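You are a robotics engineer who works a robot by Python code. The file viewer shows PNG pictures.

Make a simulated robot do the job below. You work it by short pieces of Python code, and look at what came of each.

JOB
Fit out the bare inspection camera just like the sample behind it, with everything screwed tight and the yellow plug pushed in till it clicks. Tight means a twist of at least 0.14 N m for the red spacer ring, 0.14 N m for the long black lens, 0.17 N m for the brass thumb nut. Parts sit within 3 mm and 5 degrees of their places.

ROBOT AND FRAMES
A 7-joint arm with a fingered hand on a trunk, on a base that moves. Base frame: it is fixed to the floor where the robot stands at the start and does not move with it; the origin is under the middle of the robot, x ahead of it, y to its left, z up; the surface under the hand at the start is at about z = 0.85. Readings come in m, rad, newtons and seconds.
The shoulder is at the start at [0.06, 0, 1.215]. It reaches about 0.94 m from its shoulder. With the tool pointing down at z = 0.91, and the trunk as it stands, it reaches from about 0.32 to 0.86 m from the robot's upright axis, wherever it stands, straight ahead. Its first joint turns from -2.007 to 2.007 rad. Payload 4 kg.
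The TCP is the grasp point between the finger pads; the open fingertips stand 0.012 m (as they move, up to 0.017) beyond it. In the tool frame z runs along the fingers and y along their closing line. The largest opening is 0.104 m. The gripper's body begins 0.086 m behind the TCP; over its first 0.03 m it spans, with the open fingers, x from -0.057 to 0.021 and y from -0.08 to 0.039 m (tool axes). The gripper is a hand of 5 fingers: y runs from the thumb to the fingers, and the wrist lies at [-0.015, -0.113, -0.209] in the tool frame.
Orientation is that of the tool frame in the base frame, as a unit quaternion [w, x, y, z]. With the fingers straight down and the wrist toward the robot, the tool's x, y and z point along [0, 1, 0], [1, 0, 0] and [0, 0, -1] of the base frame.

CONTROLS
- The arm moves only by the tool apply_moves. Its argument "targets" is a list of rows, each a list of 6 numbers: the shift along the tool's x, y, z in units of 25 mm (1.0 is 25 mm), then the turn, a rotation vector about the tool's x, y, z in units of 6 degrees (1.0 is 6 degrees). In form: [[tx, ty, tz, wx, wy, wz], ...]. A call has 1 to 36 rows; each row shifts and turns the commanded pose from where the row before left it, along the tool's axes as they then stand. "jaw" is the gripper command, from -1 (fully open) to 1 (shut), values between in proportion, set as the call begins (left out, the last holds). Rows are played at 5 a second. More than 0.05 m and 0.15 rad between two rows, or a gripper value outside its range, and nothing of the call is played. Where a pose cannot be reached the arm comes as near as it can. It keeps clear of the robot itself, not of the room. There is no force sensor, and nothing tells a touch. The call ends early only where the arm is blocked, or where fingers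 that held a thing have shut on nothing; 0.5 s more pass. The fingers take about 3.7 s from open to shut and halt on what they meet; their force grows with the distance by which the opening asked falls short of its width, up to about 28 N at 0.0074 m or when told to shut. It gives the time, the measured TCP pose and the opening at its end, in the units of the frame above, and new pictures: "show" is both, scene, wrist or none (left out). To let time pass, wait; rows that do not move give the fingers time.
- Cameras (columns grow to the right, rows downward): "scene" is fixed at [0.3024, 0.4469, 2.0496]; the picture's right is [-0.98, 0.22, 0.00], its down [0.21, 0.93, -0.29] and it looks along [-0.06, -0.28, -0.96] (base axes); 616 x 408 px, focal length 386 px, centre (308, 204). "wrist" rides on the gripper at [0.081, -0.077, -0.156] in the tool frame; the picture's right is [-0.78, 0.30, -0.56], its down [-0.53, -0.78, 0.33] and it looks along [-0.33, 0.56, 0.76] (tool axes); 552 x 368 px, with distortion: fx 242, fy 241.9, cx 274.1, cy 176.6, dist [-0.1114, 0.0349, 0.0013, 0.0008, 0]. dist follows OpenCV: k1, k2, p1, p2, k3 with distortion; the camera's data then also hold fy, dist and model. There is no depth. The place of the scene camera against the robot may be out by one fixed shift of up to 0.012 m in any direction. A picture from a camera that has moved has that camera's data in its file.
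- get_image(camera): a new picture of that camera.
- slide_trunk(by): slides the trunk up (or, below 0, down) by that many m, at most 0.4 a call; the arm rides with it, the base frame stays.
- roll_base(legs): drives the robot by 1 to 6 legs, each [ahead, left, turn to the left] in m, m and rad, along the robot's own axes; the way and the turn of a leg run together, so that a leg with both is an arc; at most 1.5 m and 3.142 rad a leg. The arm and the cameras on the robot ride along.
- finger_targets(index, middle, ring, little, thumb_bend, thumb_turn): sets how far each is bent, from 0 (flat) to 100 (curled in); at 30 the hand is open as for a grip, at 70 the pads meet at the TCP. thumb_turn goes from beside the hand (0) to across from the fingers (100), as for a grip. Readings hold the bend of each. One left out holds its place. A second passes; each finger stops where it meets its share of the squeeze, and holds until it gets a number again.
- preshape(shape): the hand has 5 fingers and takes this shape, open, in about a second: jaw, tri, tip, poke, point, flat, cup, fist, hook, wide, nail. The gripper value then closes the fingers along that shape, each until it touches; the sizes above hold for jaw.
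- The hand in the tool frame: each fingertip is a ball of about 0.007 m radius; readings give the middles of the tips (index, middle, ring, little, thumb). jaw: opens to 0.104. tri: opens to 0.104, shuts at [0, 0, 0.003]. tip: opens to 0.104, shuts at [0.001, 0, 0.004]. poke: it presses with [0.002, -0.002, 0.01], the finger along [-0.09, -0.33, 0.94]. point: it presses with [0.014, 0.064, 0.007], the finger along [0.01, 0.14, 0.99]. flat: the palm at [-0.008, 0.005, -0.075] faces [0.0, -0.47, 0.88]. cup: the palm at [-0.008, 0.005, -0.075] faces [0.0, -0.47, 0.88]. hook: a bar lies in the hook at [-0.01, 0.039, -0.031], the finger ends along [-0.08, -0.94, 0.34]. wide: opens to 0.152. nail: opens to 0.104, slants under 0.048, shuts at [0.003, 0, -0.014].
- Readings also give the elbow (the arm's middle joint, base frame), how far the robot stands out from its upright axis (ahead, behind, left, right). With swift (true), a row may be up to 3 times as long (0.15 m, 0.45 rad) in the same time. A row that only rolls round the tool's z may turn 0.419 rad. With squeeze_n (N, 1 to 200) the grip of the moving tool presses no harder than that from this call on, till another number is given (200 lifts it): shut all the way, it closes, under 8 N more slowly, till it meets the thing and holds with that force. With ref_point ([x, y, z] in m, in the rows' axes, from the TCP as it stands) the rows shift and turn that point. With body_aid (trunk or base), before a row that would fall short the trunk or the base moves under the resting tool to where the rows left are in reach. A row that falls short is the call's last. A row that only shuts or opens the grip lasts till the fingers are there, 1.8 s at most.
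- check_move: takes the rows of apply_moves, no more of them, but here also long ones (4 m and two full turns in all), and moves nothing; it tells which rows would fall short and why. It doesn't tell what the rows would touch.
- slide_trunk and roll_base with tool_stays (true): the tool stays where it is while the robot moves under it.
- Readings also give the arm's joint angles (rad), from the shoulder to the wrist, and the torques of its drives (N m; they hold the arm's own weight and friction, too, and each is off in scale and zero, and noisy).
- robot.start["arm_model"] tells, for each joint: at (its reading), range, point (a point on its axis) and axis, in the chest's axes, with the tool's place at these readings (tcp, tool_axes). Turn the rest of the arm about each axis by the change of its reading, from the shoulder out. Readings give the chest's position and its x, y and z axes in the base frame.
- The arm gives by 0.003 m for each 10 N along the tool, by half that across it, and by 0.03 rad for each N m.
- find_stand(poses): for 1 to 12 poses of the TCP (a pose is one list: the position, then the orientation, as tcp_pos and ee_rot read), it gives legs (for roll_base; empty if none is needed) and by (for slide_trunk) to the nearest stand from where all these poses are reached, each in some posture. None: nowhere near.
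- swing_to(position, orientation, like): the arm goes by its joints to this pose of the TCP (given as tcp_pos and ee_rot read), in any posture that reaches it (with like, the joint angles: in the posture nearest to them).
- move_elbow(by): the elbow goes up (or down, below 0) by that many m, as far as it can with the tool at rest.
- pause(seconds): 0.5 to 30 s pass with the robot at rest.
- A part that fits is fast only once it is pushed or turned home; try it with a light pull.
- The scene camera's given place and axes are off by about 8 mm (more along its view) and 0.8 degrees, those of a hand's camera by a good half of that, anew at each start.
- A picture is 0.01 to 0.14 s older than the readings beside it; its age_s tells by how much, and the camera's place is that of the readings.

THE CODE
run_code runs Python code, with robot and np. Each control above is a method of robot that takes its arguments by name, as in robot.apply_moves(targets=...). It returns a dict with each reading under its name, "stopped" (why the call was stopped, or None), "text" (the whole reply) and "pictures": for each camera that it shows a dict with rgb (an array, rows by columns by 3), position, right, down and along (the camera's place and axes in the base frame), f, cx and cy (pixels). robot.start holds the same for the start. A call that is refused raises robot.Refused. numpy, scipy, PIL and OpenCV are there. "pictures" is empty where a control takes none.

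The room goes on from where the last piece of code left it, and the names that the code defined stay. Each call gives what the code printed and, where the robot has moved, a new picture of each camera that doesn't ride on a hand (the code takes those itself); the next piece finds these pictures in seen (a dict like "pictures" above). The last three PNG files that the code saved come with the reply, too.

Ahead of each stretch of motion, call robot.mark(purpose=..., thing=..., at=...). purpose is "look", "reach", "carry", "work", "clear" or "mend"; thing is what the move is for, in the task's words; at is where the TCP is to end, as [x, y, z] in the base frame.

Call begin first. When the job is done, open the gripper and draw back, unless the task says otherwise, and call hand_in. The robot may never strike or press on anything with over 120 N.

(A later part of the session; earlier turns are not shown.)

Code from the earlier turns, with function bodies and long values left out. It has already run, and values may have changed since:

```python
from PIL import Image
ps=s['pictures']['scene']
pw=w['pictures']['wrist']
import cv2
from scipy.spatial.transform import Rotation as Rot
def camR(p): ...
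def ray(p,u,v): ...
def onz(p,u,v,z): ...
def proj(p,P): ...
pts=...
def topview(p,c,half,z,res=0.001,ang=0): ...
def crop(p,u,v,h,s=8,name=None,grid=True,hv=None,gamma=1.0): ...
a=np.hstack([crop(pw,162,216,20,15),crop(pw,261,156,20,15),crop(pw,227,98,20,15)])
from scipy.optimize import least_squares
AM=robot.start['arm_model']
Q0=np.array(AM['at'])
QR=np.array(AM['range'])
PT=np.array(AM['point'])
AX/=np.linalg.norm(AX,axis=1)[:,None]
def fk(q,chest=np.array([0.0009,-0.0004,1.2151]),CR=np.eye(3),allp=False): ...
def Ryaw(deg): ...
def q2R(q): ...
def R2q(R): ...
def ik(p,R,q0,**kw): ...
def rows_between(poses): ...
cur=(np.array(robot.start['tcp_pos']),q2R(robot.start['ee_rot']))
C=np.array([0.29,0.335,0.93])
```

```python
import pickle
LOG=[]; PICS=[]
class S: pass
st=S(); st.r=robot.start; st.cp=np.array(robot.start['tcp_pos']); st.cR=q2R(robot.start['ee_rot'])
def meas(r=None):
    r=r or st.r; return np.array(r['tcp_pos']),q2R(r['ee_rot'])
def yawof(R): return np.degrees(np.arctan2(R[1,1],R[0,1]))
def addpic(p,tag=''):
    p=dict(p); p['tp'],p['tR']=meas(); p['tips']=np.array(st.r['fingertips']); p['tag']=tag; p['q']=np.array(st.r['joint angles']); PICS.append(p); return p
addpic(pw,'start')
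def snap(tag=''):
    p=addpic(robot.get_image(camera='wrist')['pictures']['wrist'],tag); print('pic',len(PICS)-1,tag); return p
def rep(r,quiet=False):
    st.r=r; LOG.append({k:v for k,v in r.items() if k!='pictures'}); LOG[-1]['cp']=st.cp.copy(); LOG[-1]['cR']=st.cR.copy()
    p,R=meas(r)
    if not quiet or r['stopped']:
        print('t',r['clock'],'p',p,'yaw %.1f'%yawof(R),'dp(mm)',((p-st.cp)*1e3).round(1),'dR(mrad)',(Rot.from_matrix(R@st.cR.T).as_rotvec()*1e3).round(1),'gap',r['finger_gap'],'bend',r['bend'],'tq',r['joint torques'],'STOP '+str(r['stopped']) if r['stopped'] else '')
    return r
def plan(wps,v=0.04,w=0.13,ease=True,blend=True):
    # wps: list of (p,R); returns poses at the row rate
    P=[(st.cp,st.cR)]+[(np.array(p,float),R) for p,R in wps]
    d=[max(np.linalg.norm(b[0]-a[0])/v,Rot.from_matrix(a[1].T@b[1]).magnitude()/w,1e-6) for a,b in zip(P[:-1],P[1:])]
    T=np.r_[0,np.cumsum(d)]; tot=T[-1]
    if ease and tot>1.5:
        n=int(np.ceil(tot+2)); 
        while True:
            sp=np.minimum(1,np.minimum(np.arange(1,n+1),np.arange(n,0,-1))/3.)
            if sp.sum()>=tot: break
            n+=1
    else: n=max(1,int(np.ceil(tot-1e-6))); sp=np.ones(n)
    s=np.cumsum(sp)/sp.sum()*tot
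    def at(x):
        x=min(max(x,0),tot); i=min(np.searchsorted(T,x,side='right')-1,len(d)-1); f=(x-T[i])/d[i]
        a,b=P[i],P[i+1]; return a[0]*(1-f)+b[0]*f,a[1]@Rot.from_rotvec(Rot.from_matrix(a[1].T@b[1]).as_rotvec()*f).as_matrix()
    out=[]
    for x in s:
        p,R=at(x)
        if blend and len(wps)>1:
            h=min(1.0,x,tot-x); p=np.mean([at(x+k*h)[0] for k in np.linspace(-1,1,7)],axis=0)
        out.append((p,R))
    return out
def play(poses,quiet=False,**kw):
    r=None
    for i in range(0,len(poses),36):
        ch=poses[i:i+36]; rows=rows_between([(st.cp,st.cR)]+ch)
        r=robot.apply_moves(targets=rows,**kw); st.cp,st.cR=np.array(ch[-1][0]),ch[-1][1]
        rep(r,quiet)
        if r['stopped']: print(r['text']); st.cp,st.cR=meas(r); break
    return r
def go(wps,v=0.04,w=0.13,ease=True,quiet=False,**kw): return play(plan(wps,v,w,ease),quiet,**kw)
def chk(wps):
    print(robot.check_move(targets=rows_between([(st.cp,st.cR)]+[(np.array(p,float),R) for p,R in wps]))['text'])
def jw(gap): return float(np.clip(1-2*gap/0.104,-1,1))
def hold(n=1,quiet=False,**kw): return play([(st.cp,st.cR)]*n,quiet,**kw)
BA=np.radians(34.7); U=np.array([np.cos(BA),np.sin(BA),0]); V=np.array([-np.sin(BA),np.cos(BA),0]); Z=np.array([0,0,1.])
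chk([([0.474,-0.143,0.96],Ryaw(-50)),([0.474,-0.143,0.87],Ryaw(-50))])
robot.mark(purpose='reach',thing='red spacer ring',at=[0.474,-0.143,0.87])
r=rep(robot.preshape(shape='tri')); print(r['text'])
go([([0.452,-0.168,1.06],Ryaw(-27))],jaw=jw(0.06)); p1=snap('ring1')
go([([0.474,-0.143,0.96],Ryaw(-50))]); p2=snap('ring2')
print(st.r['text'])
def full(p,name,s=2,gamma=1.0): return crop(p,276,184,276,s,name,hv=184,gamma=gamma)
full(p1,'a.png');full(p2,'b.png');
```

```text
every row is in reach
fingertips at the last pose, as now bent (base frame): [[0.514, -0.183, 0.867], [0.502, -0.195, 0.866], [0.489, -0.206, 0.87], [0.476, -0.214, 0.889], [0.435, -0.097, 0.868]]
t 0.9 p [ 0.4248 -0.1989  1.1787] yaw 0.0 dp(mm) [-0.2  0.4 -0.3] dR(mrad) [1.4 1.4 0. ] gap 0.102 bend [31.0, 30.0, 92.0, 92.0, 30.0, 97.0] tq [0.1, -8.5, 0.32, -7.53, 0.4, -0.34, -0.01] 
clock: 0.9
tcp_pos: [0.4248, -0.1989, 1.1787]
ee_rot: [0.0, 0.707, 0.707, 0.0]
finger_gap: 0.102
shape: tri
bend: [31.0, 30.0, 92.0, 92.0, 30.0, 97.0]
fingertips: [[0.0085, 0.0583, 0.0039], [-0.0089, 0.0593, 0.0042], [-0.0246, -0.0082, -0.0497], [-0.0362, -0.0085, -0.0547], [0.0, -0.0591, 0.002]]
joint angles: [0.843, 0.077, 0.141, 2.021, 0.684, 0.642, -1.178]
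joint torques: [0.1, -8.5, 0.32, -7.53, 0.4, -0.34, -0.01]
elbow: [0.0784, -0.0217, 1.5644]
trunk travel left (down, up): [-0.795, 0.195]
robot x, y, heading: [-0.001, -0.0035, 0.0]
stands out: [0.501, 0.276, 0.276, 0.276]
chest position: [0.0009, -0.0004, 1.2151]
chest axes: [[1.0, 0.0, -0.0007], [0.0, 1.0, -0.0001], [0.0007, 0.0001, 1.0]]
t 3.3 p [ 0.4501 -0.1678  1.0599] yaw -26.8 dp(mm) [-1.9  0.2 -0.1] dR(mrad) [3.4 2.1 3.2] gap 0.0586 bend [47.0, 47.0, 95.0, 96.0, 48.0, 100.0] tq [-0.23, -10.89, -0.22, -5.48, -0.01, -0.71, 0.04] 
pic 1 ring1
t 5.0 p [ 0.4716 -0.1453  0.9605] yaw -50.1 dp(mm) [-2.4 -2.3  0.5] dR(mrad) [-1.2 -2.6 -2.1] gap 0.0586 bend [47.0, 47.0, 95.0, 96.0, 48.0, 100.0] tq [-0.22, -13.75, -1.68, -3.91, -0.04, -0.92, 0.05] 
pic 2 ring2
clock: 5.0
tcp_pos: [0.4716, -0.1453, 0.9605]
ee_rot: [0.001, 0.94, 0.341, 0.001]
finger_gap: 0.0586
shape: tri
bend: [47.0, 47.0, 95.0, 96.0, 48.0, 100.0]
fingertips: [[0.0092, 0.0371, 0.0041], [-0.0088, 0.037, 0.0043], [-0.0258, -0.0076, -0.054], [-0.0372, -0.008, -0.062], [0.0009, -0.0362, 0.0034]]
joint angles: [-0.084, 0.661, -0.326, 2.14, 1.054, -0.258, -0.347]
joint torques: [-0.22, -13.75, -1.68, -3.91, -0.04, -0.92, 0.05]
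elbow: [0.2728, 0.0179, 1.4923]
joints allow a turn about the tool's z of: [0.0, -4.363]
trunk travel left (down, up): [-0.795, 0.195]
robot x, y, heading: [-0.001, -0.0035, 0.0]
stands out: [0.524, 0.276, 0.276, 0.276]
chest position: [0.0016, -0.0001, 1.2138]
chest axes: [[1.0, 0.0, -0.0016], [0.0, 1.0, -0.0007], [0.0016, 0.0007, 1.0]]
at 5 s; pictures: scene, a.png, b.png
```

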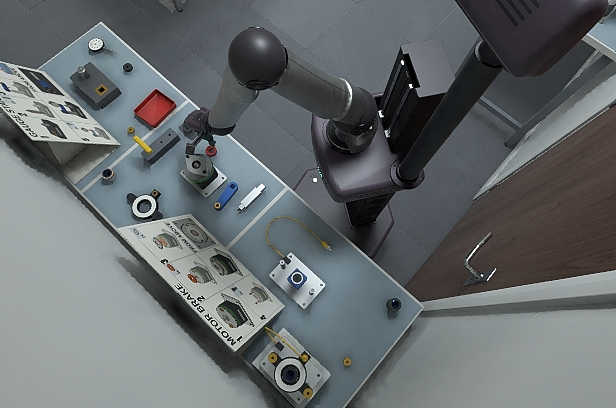

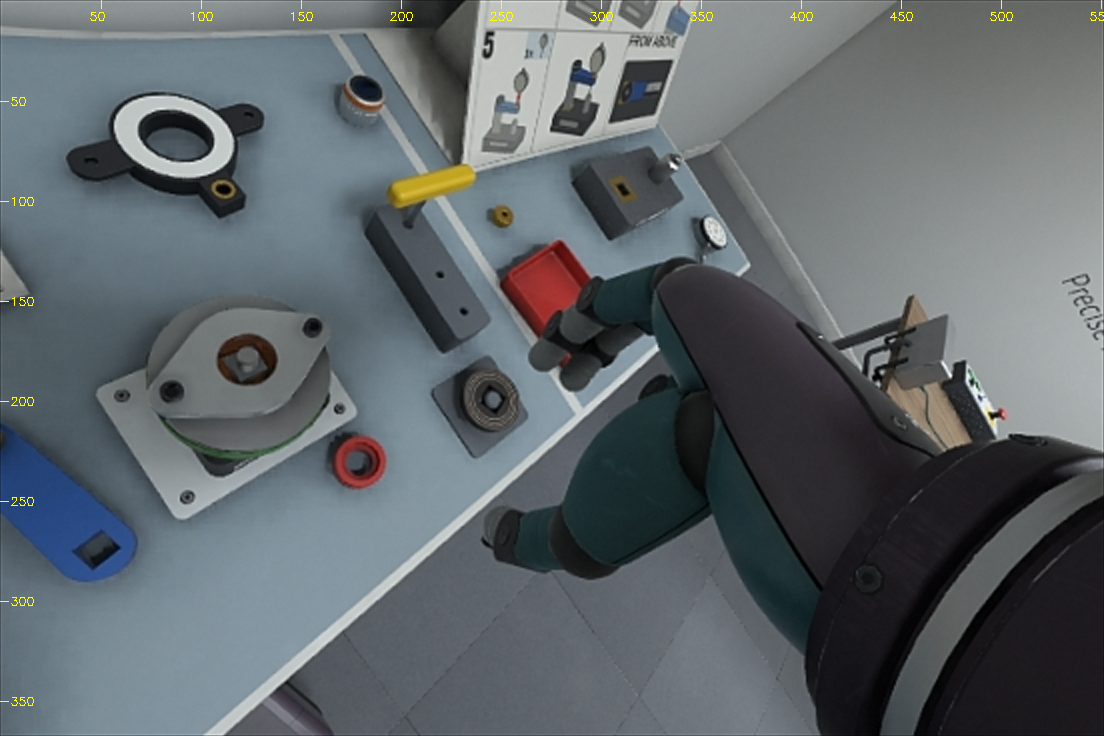

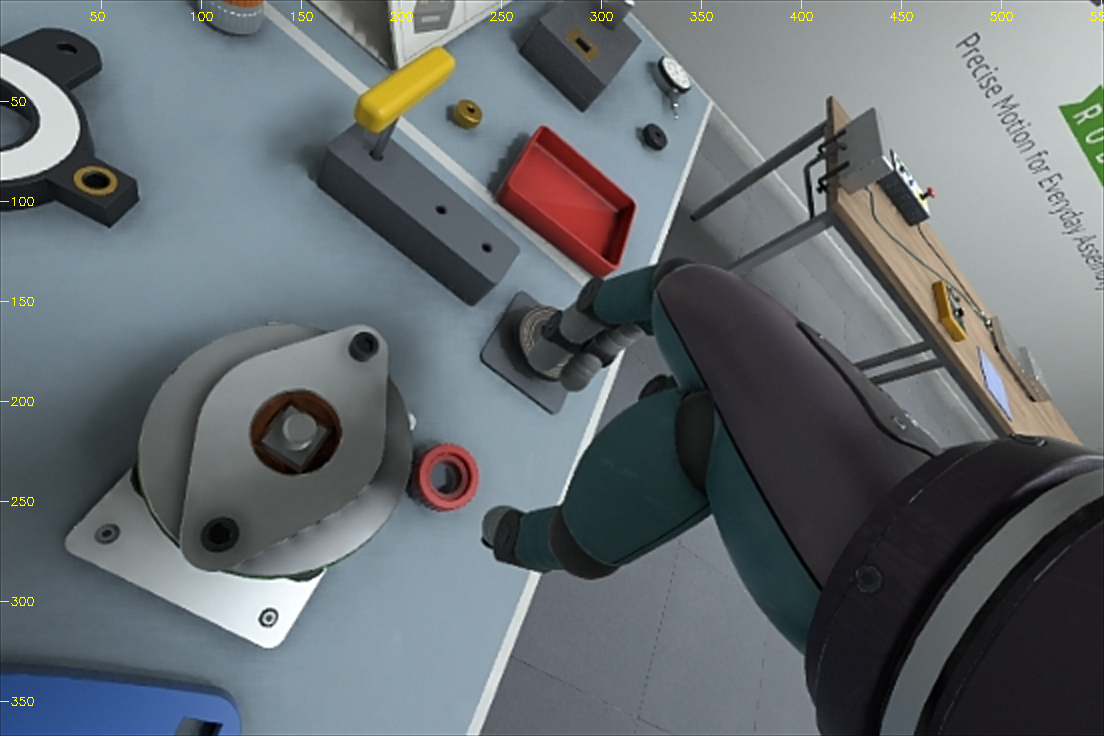

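```python
def ortho(M): u,_,v=np.linalg.svd(M); return u@v
# nominal mount
Rs=[p['tR'].T@ortho(camR(p)) for p in PICS]; ts=[p['tR'].T@(p['position']-p['tp']) for p in PICS]
print(np.array(ts)); RM=ortho(np.mean(Rs,0)); TM=np.mean(ts,0); print(RM,TM)
def tri(obs,cams=None):
    A=np.zeros((3,3));b=np.zeros(3)
    for i,uv in obs.items():
        p=cam(i); d=ray(p,*uv); M=np.eye(3)-np.outer(d,d); A+=M; b+=M@p['position']
    X=np.linalg.solve(A,b); return X,[ (proj(cam(i),X)[0]-uv).round(1).tolist() for i,uv in obs.items()]
HE=np.zeros(6); INTR=np.zeros(4); DP={}
def cam(i,he=None,dp=None,intr=None):
    p=PICS[i] if not isinstance(i,dict) else i
    he=HE if he is None else he; intr=INTR if intr is None else intr
    if dp is None: dp=DP.get(i%len(PICS),np.zeros(6)) if not isinstance(i,dict) else np.zeros(6)
    Rc=ortho(camR(p)); Rt=Rc@RM.T
    D=Rot.from_rotvec(dp[3:]).as_matrix()
    pos=p['tp']+dp[:3]+D@(p['position']-p['tp']+Rt@he[:3]); R=D@Rt@Rot.from_rotvec(he[3:]).as_matrix()@RM
    o=dict(p); o.update(position=pos,right=R[:,0],down=R[:,1],along=R[:,2],tR=D@Rt,tp=p['tp']+dp[:3],f=p['f']*(1+intr[0]),fy=p['fy']*(1+intr[0]),cx=p['cx']+intr[1],cy=p['cy']+intr[2],dist=p['dist']+np.array([intr[3],0,0,0,0])); return o
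def symc(i,uv,z,rad):
    p=cam(i); X=onz(p,*uv,z); res=rad/25
    for it in range(3):
        n=81; a=(np.arange(n)-40)*res; A,B=np.meshgrid(a,a)
        m=proj(p,np.c_[X[0]+A.ravel(),X[1]+B.ravel(),np.full(n*n,z)]).reshape(n,n,2).astype(np.float32)
        im=cv2.remap(p['rgb'].astype(np.float32),m[...,0],m[...,1],cv2.INTER_CUBIC)
        t=im[15:66,15:66][::-1,::-1].copy(); mk=((A**2+B**2)[15:66,15:66]<=rad**2).astype(np.float32)
        c=cv2.matchTemplate(im[7:74,7:74],t,cv2.TM_SQDIFF,mask=np.dstack([mk]*3))
        y,x=np.unravel_index(np.argmin(c[1:-1,1:-1]),(15,15)); y+=1;x+=1
        dx=x-8+.5*(c[y,x-1]-c[y,x+1])/(c[y,x-1]-2*c[y,x]+c[y,x+1]); dy=y-8+.5*(c[y-1,x]-c[y+1,x])/(c[y-1,x]-2*c[y,x]+c[y+1,x])
        X=X+np.array([np.clip(dx,-8,8),np.clip(dy,-8,8),0])*res/2
    return proj(p,X)[0]
FE={}
def feat(name,obs,rad=None):
    obs={i:np.array(v,float) for i,v in obs.items()}
    allo={**FE.get(name,{}),**obs}
    X,_=tri(allo)
    if rad: obs={i:symc(i,v,X[2],rad) for i,v in obs.items()}
    FE.setdefault(name,{}).update(obs); print(name,*tri(FE[name]))
h=lambda u,v:(u/2-.25,v/2-.25)
feat('ms1',{0:h(203,318),1:h(122,395),2:h(106,533)},.006)
feat('ms2',{0:h(201,398),1:h(188,497),2:h(268,617)},.006)
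feat('ms3',{0:h(331,391),1:h(339,408)},.006)
feat('mt1',{0:h(227,316),1:h(171,391),2:h(219,535)},.007)
feat('mt2',{0:h(329,318),1:h(312,326),2:h(363,345)},.007)
feat('h1',{0:h(447,331),1:h(440,274),2:h(441,209)},.007)
feat('h2',{0:h(452,363),1:h(463,311),2:h(487,247)},.007)
feat('sock',{0:h(330,222),1:h(224,189),2:h(95,180)},.010)
feat('earR',{0:h(370,184),1:h(246,117),2:h(66,47)},.007)
feat('earL',{0:h(263,181),1:h(91,160)},.007)
feat('nutA',{0:h(524,312),1:h(503,215),2:h(469,111)},.006)
feat('gsq',{1:h(622,188),2:h(583,44)},.014)
print(tri({0:h(324,432),1:h(360,460),2:h(447,474)}))
print('motor shaft',tri({0:h(279,317),1:h(246,356),2:h(300,429)}))
def over(i,u,v,hh,s,P=(),name=None,gamma=1.0,hv=None):
    p=cam(i); im=crop(p,u,v,hh,s,None,gamma=gamma,hv=hv); u0=int(round(u-hh));v0=int(round(v-(hv or hh)))
    cols=[(0,255,0),(255,0,255),(0,255,255),(255,128,0),(255,255,255)]
    for k,Q in enumerate(P):
        for x,y in proj(p,Q): cv2.circle(im,(int(round((x-u0+.5)*s-.5)),int(round((y-v0+.5)*s-.5))),1,cols[k%5],-1)
    if name: Image.fromarray(im).save(name)
    return im
def circ(c,r,n=48,R=np.eye(3)):
    a=np.linspace(0,2*np.pi,n,endpoint=False); return np.array(c)+r*np.c_[np.cos(a),np.sin(a),0*a]@R.T
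def ball(p,c,r,n=36):
    d=c-p['position']; d/=np.linalg.norm(d); a=np.cross(d,[1,0,0]);a/=np.linalg.norm(a); return circ(c,r,n,np.c_[a,np.cross(d,a),d])
def tipballs(i,ks=(0,1,4)):
    p=cam(i); return np.vstack([ball(p,p['tp']+p['tR']@p['tips'][k],.007) for k in ks])
over(2,255,220,60,10,[tipballs(2)],'a.png',gamma=.8);
```

```text
[[ 0.0815 -0.0783 -0.156 ]
 [ 0.0816 -0.0786 -0.1563]
 [ 0.0825 -0.078  -0.1563]]
[[-0.7765 -0.5341 -0.3343]
 [ 0.296  -0.7775  0.5548]
 [-0.5563  0.3319  0.7618]] [ 0.0818 -0.0783 -0.1562]
ms1 [0.5085 0.0017 0.8602] [[1.1, 0.2], [0.4, -0.1], [-2.7, 2.3]]
ms2 [ 0.4489 -0.0399  0.8584] [[1.3, 0.0], [0.3, -0.0], [-1.9, 2.4]]
ms3 [ 0.5091 -0.1257  0.8609] [[0.2, -0.1], [-0.2, 0.3]]
mt1 [ 0.4879 -0.0329  0.954 ] [[1.3, -0.0], [0.5, -0.0], [-2.7, 3.3]]
mt2 [ 0.5288 -0.0918  0.9561] [[0.5, -0.3], [0.0, -0.1], [-0.2, 1.4]]
h1 [ 0.6202 -0.1929  0.8885] [[0.1, -0.1], [0.0, -0.1], [0.0, 0.4]]
h2 [ 0.5912 -0.214   0.8876] [[0.2, -0.2], [0.1, -0.0], [-0.0, 0.5]]
sock [ 0.6539 -0.0317  0.8853] [[-0.1, 0.0], [0.4, 0.1], [-0.5, -0.2]]
earR [ 0.7321 -0.036   0.8788] [[-0.3, 0.4], [0.8, -0.5], [-1.4, -0.3]]
earL [0.6467 0.04   0.8918] [[0.0, -0.0], [0.0, 0.1]]
nutA [ 0.7194 -0.2708  0.868 ] [[0.1, -0.2], [0.1, 0.1], [-0.0, 0.2]]
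gsq [ 0.7951 -0.4262  0.8902] [[0.0, -0.0], [0.0, 0.1]]
(array([ 0.4724, -0.1418,  0.8644]), [[1.2, -0.6], [0.1, 0.1], [-0.7, 2.0]])
motor shaft (array([ 0.508 , -0.0623,  0.9561]), [[1.0, -0.6], [0.7, 0.2], [-1.5, 2.9]])
at 5 s; pictures: a.png
```

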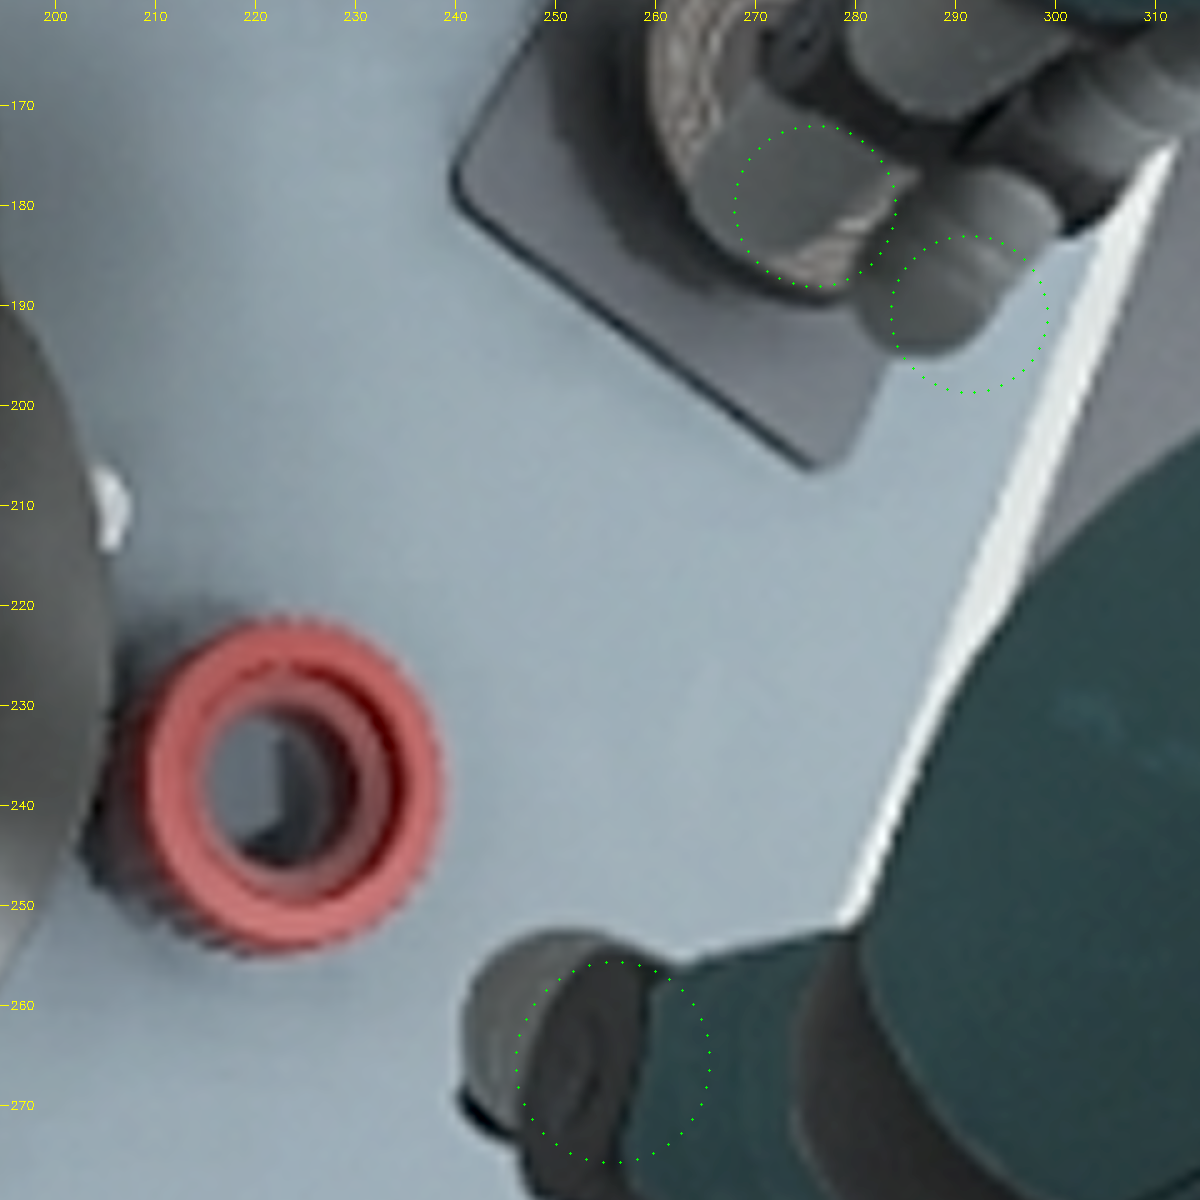

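```python
from scipy.ndimage import map_coordinates, gaussian_filter1d
from scipy.sparse import lil_matrix
def fixtp(p):
    Rt=ortho(camR(p))@RM.T; p['tp_read']=p.get('tp_read',p['tp']); p['tp']=p['position']-Rt@TM
for p in PICS: fixtp(p)
_addpic=addpic
def addpic(p,tag=''):
    p=_addpic(p,tag); fixtp(p); p['cp']=st.cp.copy(); p['cR']=st.cR.copy(); return p
TIPS=[(2,0,(271.2,177.0)),(2,1,(287.0,187.3)),(2,4,(250.6,262.4))]
def bundle(sp=0.0004,sr=0.0012,spx=0.3,verbose=True,fi=(0.003,0.5,0.5,0.003)):
    global HE,INTR,DP,XF
    names=[n for n in FE if len(FE[n])>1]; ids=sorted({i for n in names for i in FE[n]})
    X0=np.array([tri(FE[n])[0] for n in names])
    byi={i:[(k,FE[n][i]) for k,n in enumerate(names) if i in FE[n]] for i in ids}
    def f(x,det=False):
        he=x[:6];it=x[6:10];dp=x[10:10+6*len(ids)].reshape(-1,6);X=x[10+6*len(ids):].reshape(-1,3); r=[]
        for j,i in enumerate(ids):
            p=cam(i,he,dp[j],it); ks=[k for k,_ in byi[i]]; e=proj(p,X[ks])-np.array([uv for _,uv in byi[i]]); r.append(e.ravel()/spx)
            if det:
                for k,ee in zip(ks,e):
                    if np.hypot(*ee)>0.8: print('  big',i,names[k],ee.round(1))
        if det: print('rms px',np.sqrt(np.mean(np.concatenate(r)**2))*spx)
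        for i,k,uv in TIPS:
            p=cam(i,he,np.zeros(6),it); e=proj(p,p['tp']+p['tR']@p['tips'][k])[0]-uv; r.append(e/0.6)
            if det: print(' tip',i,k,e.round(1),end='')
        r+=[he[:3]/.004,he[3:]/.008,it/np.array(fi),(dp[:,:3]/sp).ravel(),(dp[:,3:]/sr).ravel()]
        return np.concatenate(r)
    x0=np.r_[HE,INTR,np.concatenate([DP.get(i,np.zeros(6)) for i in ids]),X0.ravel()]
    s=least_squares(f,x0,x_scale='jac',loss='soft_l1',f_scale=2.5,max_nfev=40); x=s.x
    HE=x[:6].copy();INTR=x[6:10].copy();DP={i:x[10+6*j:16+6*j].copy() for j,i in enumerate(ids)}; XF=dict(zip(names,x[10+6*len(ids):].reshape(-1,3)))
    sd=np.sqrt(np.diag(np.linalg.inv(s.jac.T@s.jac))); f(x,True)
    print('\nHE',(HE*1e3).round(1),'+-',(sd[:6]*1e3).round(1),'intr',INTR)
    if verbose:
        for i in ids: print(' dp',i,(DP[i]*1e3).round(1))
        for n,e in zip(names,sd[10+6*len(ids):].reshape(-1,3)): print(' ',n,XF[n],(e*1e3).round(1))
bundle()
Image.fromarray(np.hstack([over(0,265,230,45,6,[tipballs(0)],gamma=.8,hv=90),over(1,265,230,45,6,[tipballs(1)],gamma=.8,hv=90),over(2,265,230,45,6,[tipballs(2)],gamma=.8,hv=90)])).save('a.png')
```

```text
rms px 0.1250893257357431
 tip 2 0 [ 0.2 -0.1] tip 2 1 [-0.   0.4] tip 2 4 [-0.  -0.4]
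HE [-2.6  0.6 -1.9  4.6 -3.8  5.8] +- [0.9 1.1 1.2 3.4 3.2 5.9] intr [ 0.      0.1237 -0.0622  0.0027]
 dp 0 [-0.1  0.  -0.1  0.   0.8  0.3]
 dp 1 [ 0.  -0.3  0.  -0.2 -0.6 -0.5]
 dp 2 [ 0.1  0.3  0.1 -0.1  0.1  0.2]
  ms1 [ 0.5068 -0.0019  0.8593] [1.1 1.1 2.9]
  ms2 [ 0.4467 -0.0434  0.8586] [0.9 1.  2.1]
  ms3 [ 0.5079 -0.1309  0.8572] [1.3 1.1 4.4]
  mt1 [ 0.4865 -0.0363  0.9533] [0.9 0.9 1.9]
  mt2 [ 0.5285 -0.0963  0.9521] [0.7 0.8 1.7]
  h1 [ 0.6205 -0.1997  0.8833] [1.2 1.4 2.2]
  h2 [ 0.5904 -0.2206  0.8836] [1.  1.4 2.1]
  sock [ 0.6637 -0.035   0.8679] [2.9 1.4 4.3]
  earR [ 0.7383 -0.0406  0.8691] [4.  1.8 4.2]
  earL [0.6585 0.0403 0.8725] [ 9.6  4.7 13.9]
  nutA [ 0.7205 -0.2792  0.8626] [2.2 2.2 2.7]
  gsq [ 0.797  -0.4387  0.8842] [4.5 5.  3.9]
at 5 s; pictures: a.png
```

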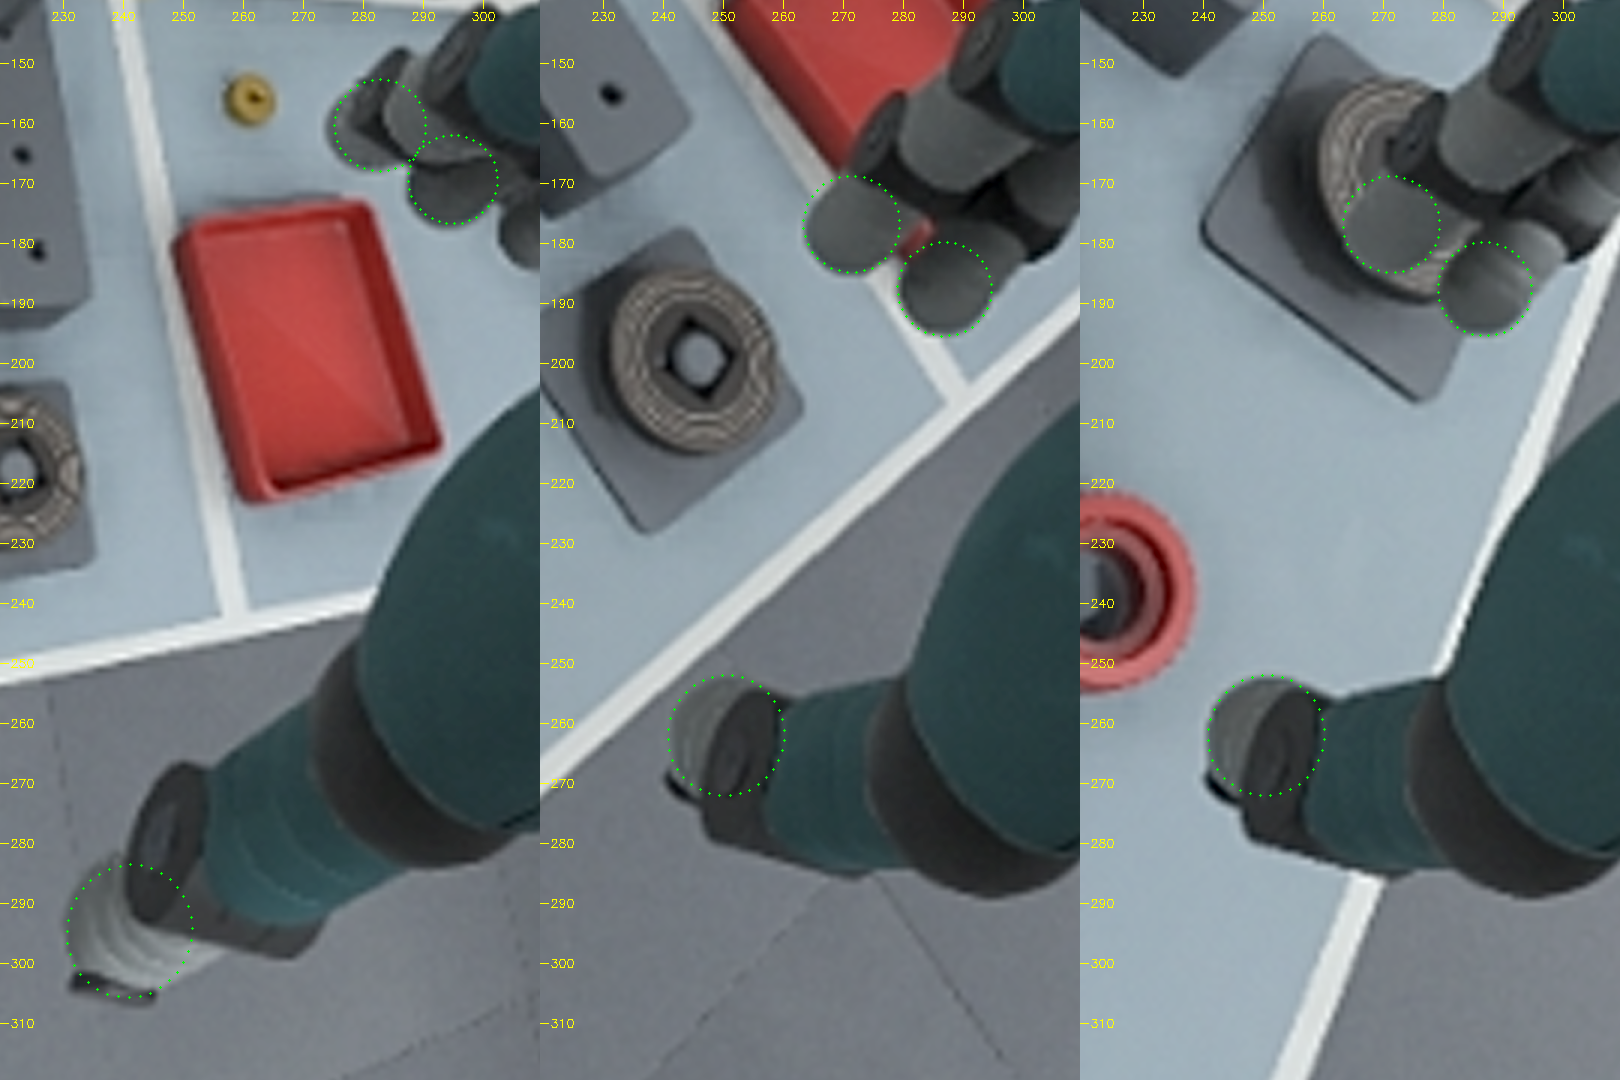

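```python
def edges(p,c,r,R=np.eye(3),win=2.5,n=60,sign=0,chan=None,arc=None,thr=4):
    a=np.linspace(0,2*np.pi,n,endpoint=False); D=np.c_[np.cos(a),np.sin(a),0*a]@R.T
    if arc is not None:
        t=p['position']-c; t=t-R[:,2]*(t@R[:,2]); t/=np.linalg.norm(t); cs=D@t
        D=D[cs<arc[1]] if arc[0]=='far' else D[cs>arc[1]]
    P=proj(p,c+r*D); Tn=proj(p,c+r*D+1e-5*np.cross(R[:,2],D))-P; N=np.c_[Tn[:,1],-Tn[:,0]]; N/=np.linalg.norm(N,axis=1)[:,None]
    N*=np.sign(np.sum(N*(proj(p,c+1.01*r*D)-P),1))[:,None]
    s=np.arange(-win-1,win+1.01,.25); Q=P[:,None,:]+s[None,:,None]*N[:,None,:]
    im=p['rgb'].astype(np.float32); pr=cv2.remap(im,Q[...,0].astype(np.float32),Q[...,1].astype(np.float32),cv2.INTER_CUBIC,borderMode=cv2.BORDER_REPLICATE)
    g=gaussian_filter1d(pr,2,axis=1,order=1)*4
    if sign: g=sign*(g@np.array(chan if chan is not None else [.3,.59,.11]))
    else: g=np.linalg.norm(g,axis=2)/1.7
    out=[]
    for k in range(len(P)):
        j=np.argmax(g[k,4:-4])+4
        if g[k,j]<thr or g[k,j]<g[k,j-1] or g[k,j]<g[k,j+1]: continue
        d=.5*(g[k,j-1]-g[k,j+1])/(g[k,j-1]-2*g[k,j]+g[k,j+1]-1e-9); q=P[k]+N[k]*(s[j]+d*.25)
        if 1<q[0]<550 and 1<q[1]<366: out.append(q)
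    return np.array(out).reshape(-1,2)
def rays(p,E):
    K=np.array([[p['f'],0,p['cx']],[0,p['fy'],p['cy']],[0,0,1]])
    xy=cv2.undistortPointsIter(np.array(E,float).reshape(-1,1,2),K,np.array(p['dist'],float),None,None,(3,100,1e-10))[:,0]
    return np.c_[xy,np.ones(len(xy))]@camR(p).T
def cres(p,E,c,r,R=np.eye(3),d=None):
    d=rays(p,E) if d is None else d; n=R[:,2]; X=p['position']+d*(((c-p['position'])@n)/(d@n))[:,None]
    D=X-c; D/=np.linalg.norm(D,axis=1)[:,None]; P=proj(p,c+r*D); Tn=proj(p,c+r*D+1e-5*np.cross(n,D))-P; N=np.c_[Tn[:,1],-Tn[:,0]]; N/=np.linalg.norm(N,axis=1)[:,None]
    return np.sum((E-P)*N,1)
def fitc(ids,c,r,fixz=False,fixr=False,wins=(3,2,1.5),name=None,quiet=False,gamma=.8,**kw):
    x=np.r_[c,r].astype(float); fr=[0,1]+([] if fixz else [2])+([] if fixr else [3]); cs={i:cam(i) for i in ids}
    for win in wins:
        Es={i:edges(cs[i],x[:3],x[3],win=win,**kw) for i in ids}; Es={i:E for i,E in Es.items() if len(E)}; ds={i:rays(cs[i],E) for i,E in Es.items()}
        def f(y):
            z=x.copy(); z[fr]=y; return np.concatenate([cres(cs[i],E,z[:3],z[3],d=ds[i]) for i,E in Es.items()])
        s=least_squares(f,x[fr],loss='cauchy',f_scale=win/6,x_scale=1e-3); x[fr]=s.x
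    if not quiet: print('circle',x[:3],'r %.2f'%(x[3]*1e3),'mad px %.2f'%np.median(abs(s.fun)),'n',len(s.fun))
    if name:
        ims=[]
        for i in ids[-3:]:
            uv=proj(cs[i],circ(x[:3],x[3])); m=uv.mean(0); hh=int(max(12,np.ptp(uv,axis=0).max()*.9)); sc=max(2,600//(2*hh))
            im=over(i,m[0],m[1],hh,sc,[circ(x[:3],x[3])]+([cs[i]['position']+ds[i]] if i in ds else []),gamma=gamma); ims.append(cv2.resize(im,(600,600)))
        Image.fromarray(np.hstack(ims)).save(name)
    return x[:3],x[3]
X,e=tri({0:(161.8,215.6),1:h(360,460),2:(223.7,237.7)});print(X,e)
ringc,ringri=fitc([0,1,2],X,.0127,sign=1,chan=[.3,.5,.2],arc=('far',0.2),name='a.png')
ringc2,ringro=fitc([0,1,2],X,.018,sign=1,arc=('far',0.1),name='b.png')
mc,mr=fitc([1,2],[0.5075,-0.0663,0.935],.045,name='c.png')
print(np.linalg.norm((mc-ringc)[:2]),Ryaw(-50).T@(mc-ringc))
```

```text
[ 0.4692 -0.1456  0.8644] [[0.1, -0.2], [-0.0, 0.4], [-0.1, -0.1]]
circle [ 0.4689 -0.1458  0.8654] r 13.45 mad px 0.09 n 101
circle [ 0.4689 -0.1458  0.8655] r 13.40 mad px 0.09 n 95
circle [ 0.5076 -0.0668  0.9274] r 45.82 mad px 0.38 n 103
0.08796080521254755 [ 0.0804 -0.0357 -0.062 ]
at 5 s; pictures: a.png, b.png, c.png
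```

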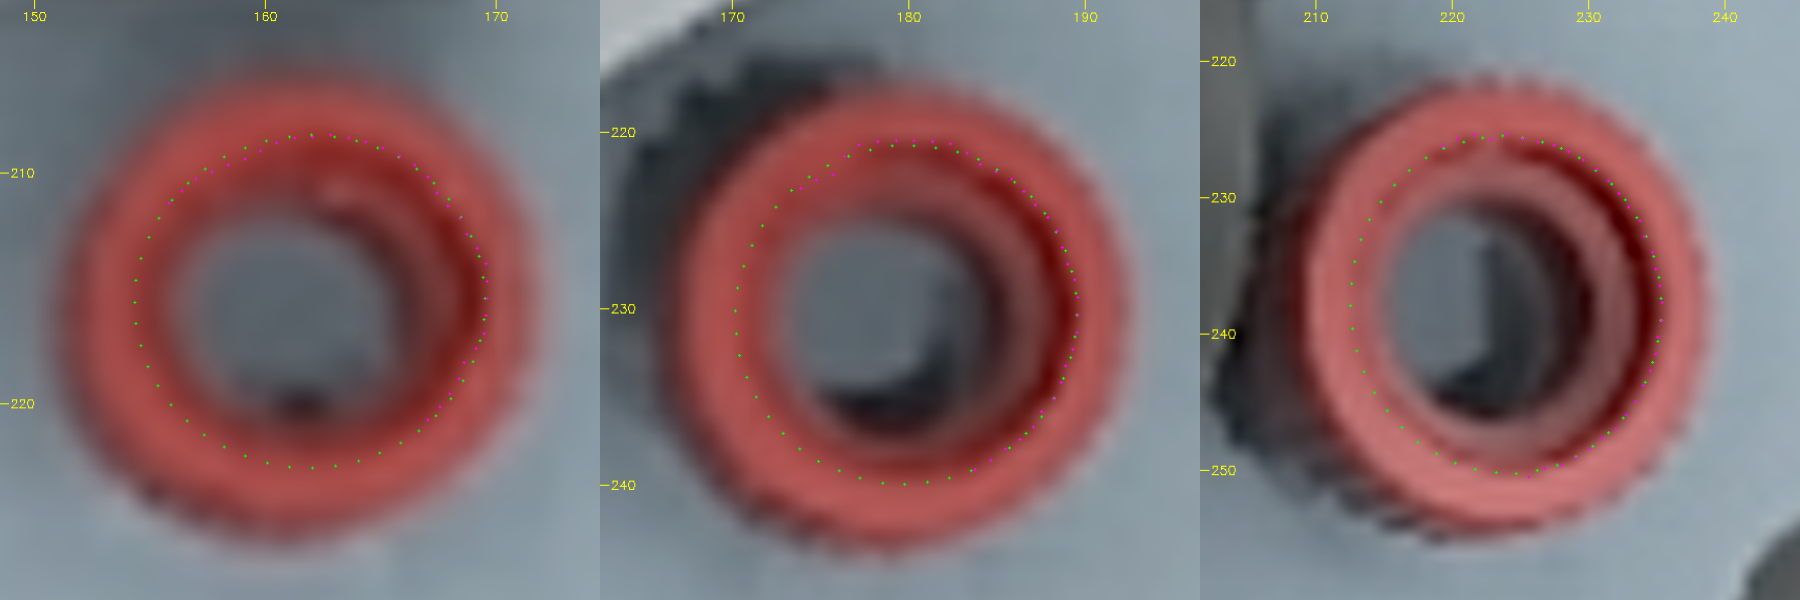

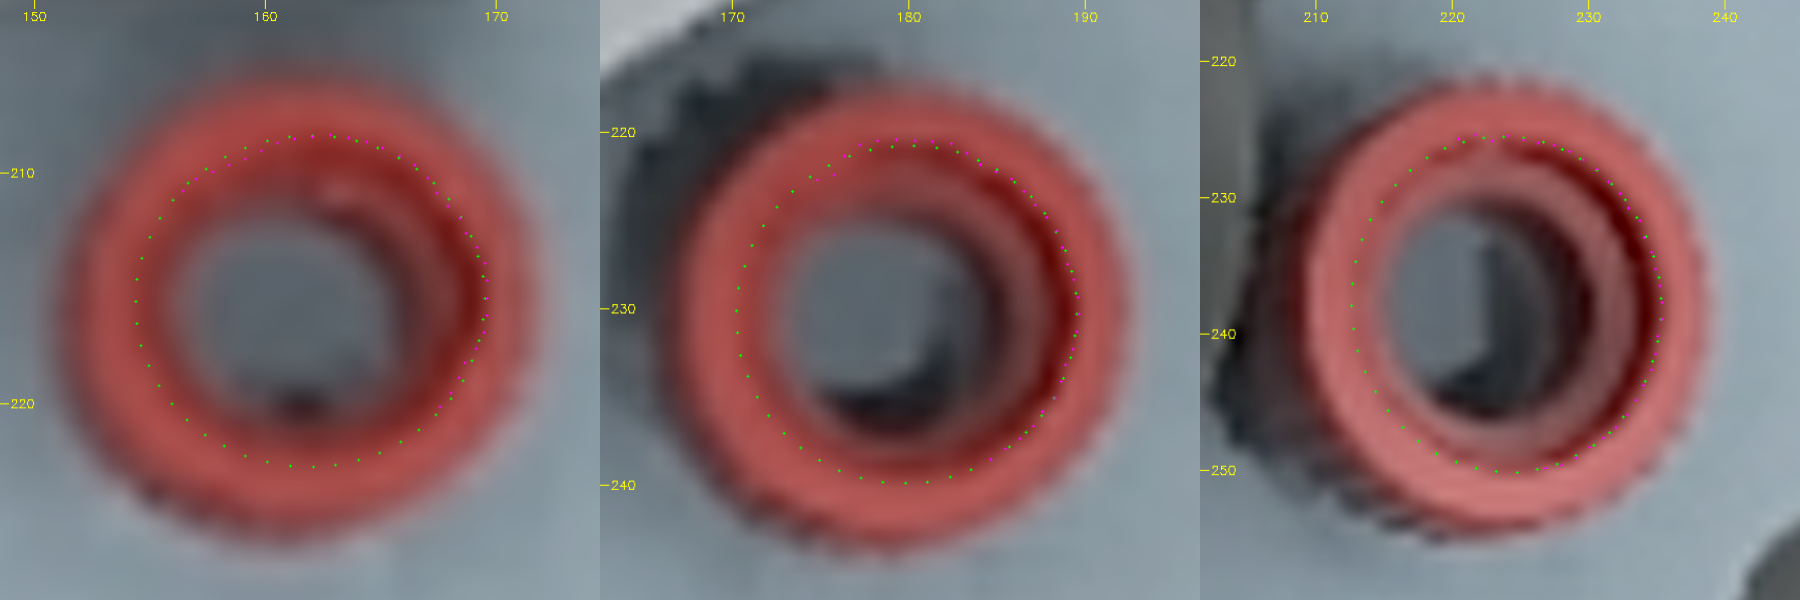

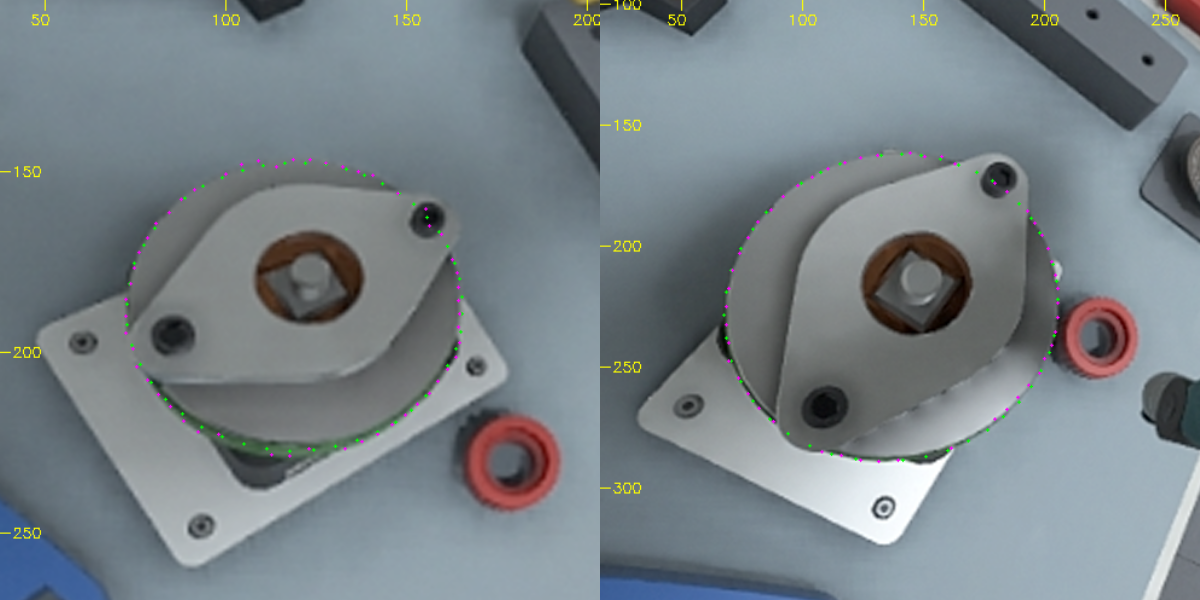

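```python
def cmdpos(n=12):
    rng=np.random.default_rng(0); out=[]; T=np.array(st.r['fingertips'])
    for k in range(n):
        d=rng.uniform(-.001,.001,3); r=robot.check_move(targets=[[*map(float,d/.025),0,0,0]])
        F=np.array(r['fingertips at the last pose, as now bent (base frame)']); out.append((F-(T+d)@st.cR.T).mean(0))
    return np.mean(out,0)
print('cmd by check',cmdpos(),'mine',st.cp,'meas',meas()[0],'cam-based',PICS[-1]['tp'])
def fkm(r=None):
    r=r or st.r; return fk(np.array(r['joint angles']),np.array(r['chest position']),np.array(r['chest axes']).T)
for l in LOG: print(fkm(l)[0],l['tcp_pos'],l['cp'])
oc,orr=fitc([0,1,2],ringc,.018,sign=1,chan=[-1,.5,.5],arc=('far',0.4),wins=(1.5,1.5),name='a.png')
over(2,222,238,24,20,[circ(oc,orr),circ(oc-[0,0,.010],orr),circ(oc-[0,0,.015],.0095),circ(oc-[0,0,.006],.0095)],'b.png',gamma=.7)
def lineedge(i,A,B,sign,win=3,n=40):
    p=cam(i); t=np.linspace(0,1,n)[:,None]; X=A+(B-A)*t; P=proj(p,X); Tn=proj(p,X+1e-4*(B-A))-P; N=np.c_[Tn[:,1],-Tn[:,0]]; N/=np.linalg.norm(N,axis=1)[:,None]
    s=np.arange(-win,win+.01,.25); Q=P[:,None]+s[None,:,None]*N[:,None]; pr=cv2.remap(p['rgb'][...,0].astype(np.float32),Q[...,0].astype(np.float32),Q[...,1].astype(np.float32),cv2.INTER_CUBIC)
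    g=sign*gaussian_filter1d(pr,2,axis=1,order=1)*4; j=g.argmax(1); ok=(g.max(1)>10)&(j>1)&(j<len(s)-2); return (P+N*s[j][:,None])[ok]
ims=[topview(cam(i),(0.55,-0.17),0.2,0.85,0.00067) for i in range(3)]
Image.fromarray(np.hstack(ims)).save('c.png')
print('pad corners',tri({0:h(403,410),1:h(432,393),2:h(480,356)}),tri({0:h(411,476),1:h(476,457),2:h(554,413)}))
print('tape',tri({0:h(513,486),1:h(577,414)}),tri({0:h(455,152),1:h(331,35)}))
```

```text
cmd by check [ 0.4724 -0.1426  0.9606] mine [ 0.474 -0.143  0.96 ] meas [ 0.4716 -0.1453  0.9605] cam-based [ 0.4724 -0.1452  0.9607]
[ 0.4233 -0.1999  1.1789] [0.4248, -0.1989, 1.1787] [ 0.425  -0.1993  1.179 ]
[ 0.4485 -0.1681  1.0608] [0.4501, -0.1678, 1.0599] [ 0.452 -0.168  1.06 ]
[ 0.4719 -0.1449  0.9606] [0.4716, -0.1453, 0.9605] [ 0.474 -0.143  0.96 ]
circle [ 0.4689 -0.1458  0.8656] r 17.87 mad px 0.05 n 113
pad corners (array([ 0.5285, -0.2035,  0.8534]), [[-0.0, 0.6], [-0.5, -1.2], [0.5, 0.5]]) (array([ 0.4749, -0.2429,  0.8494]), [[0.5, -0.2], [-0.5, 0.2], [0.2, 0.3]])
tape (array([ 0.516 , -0.3523,  0.8532]), [[0.3, -0.3], [-0.1, 0.4]]) (array([ 0.8891, -0.094 ,  0.853 ]), [[0.0, 0.2], [-0.1, -0.3]])
at 5 s; pictures: scene, a.png, b.png, c.png
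```

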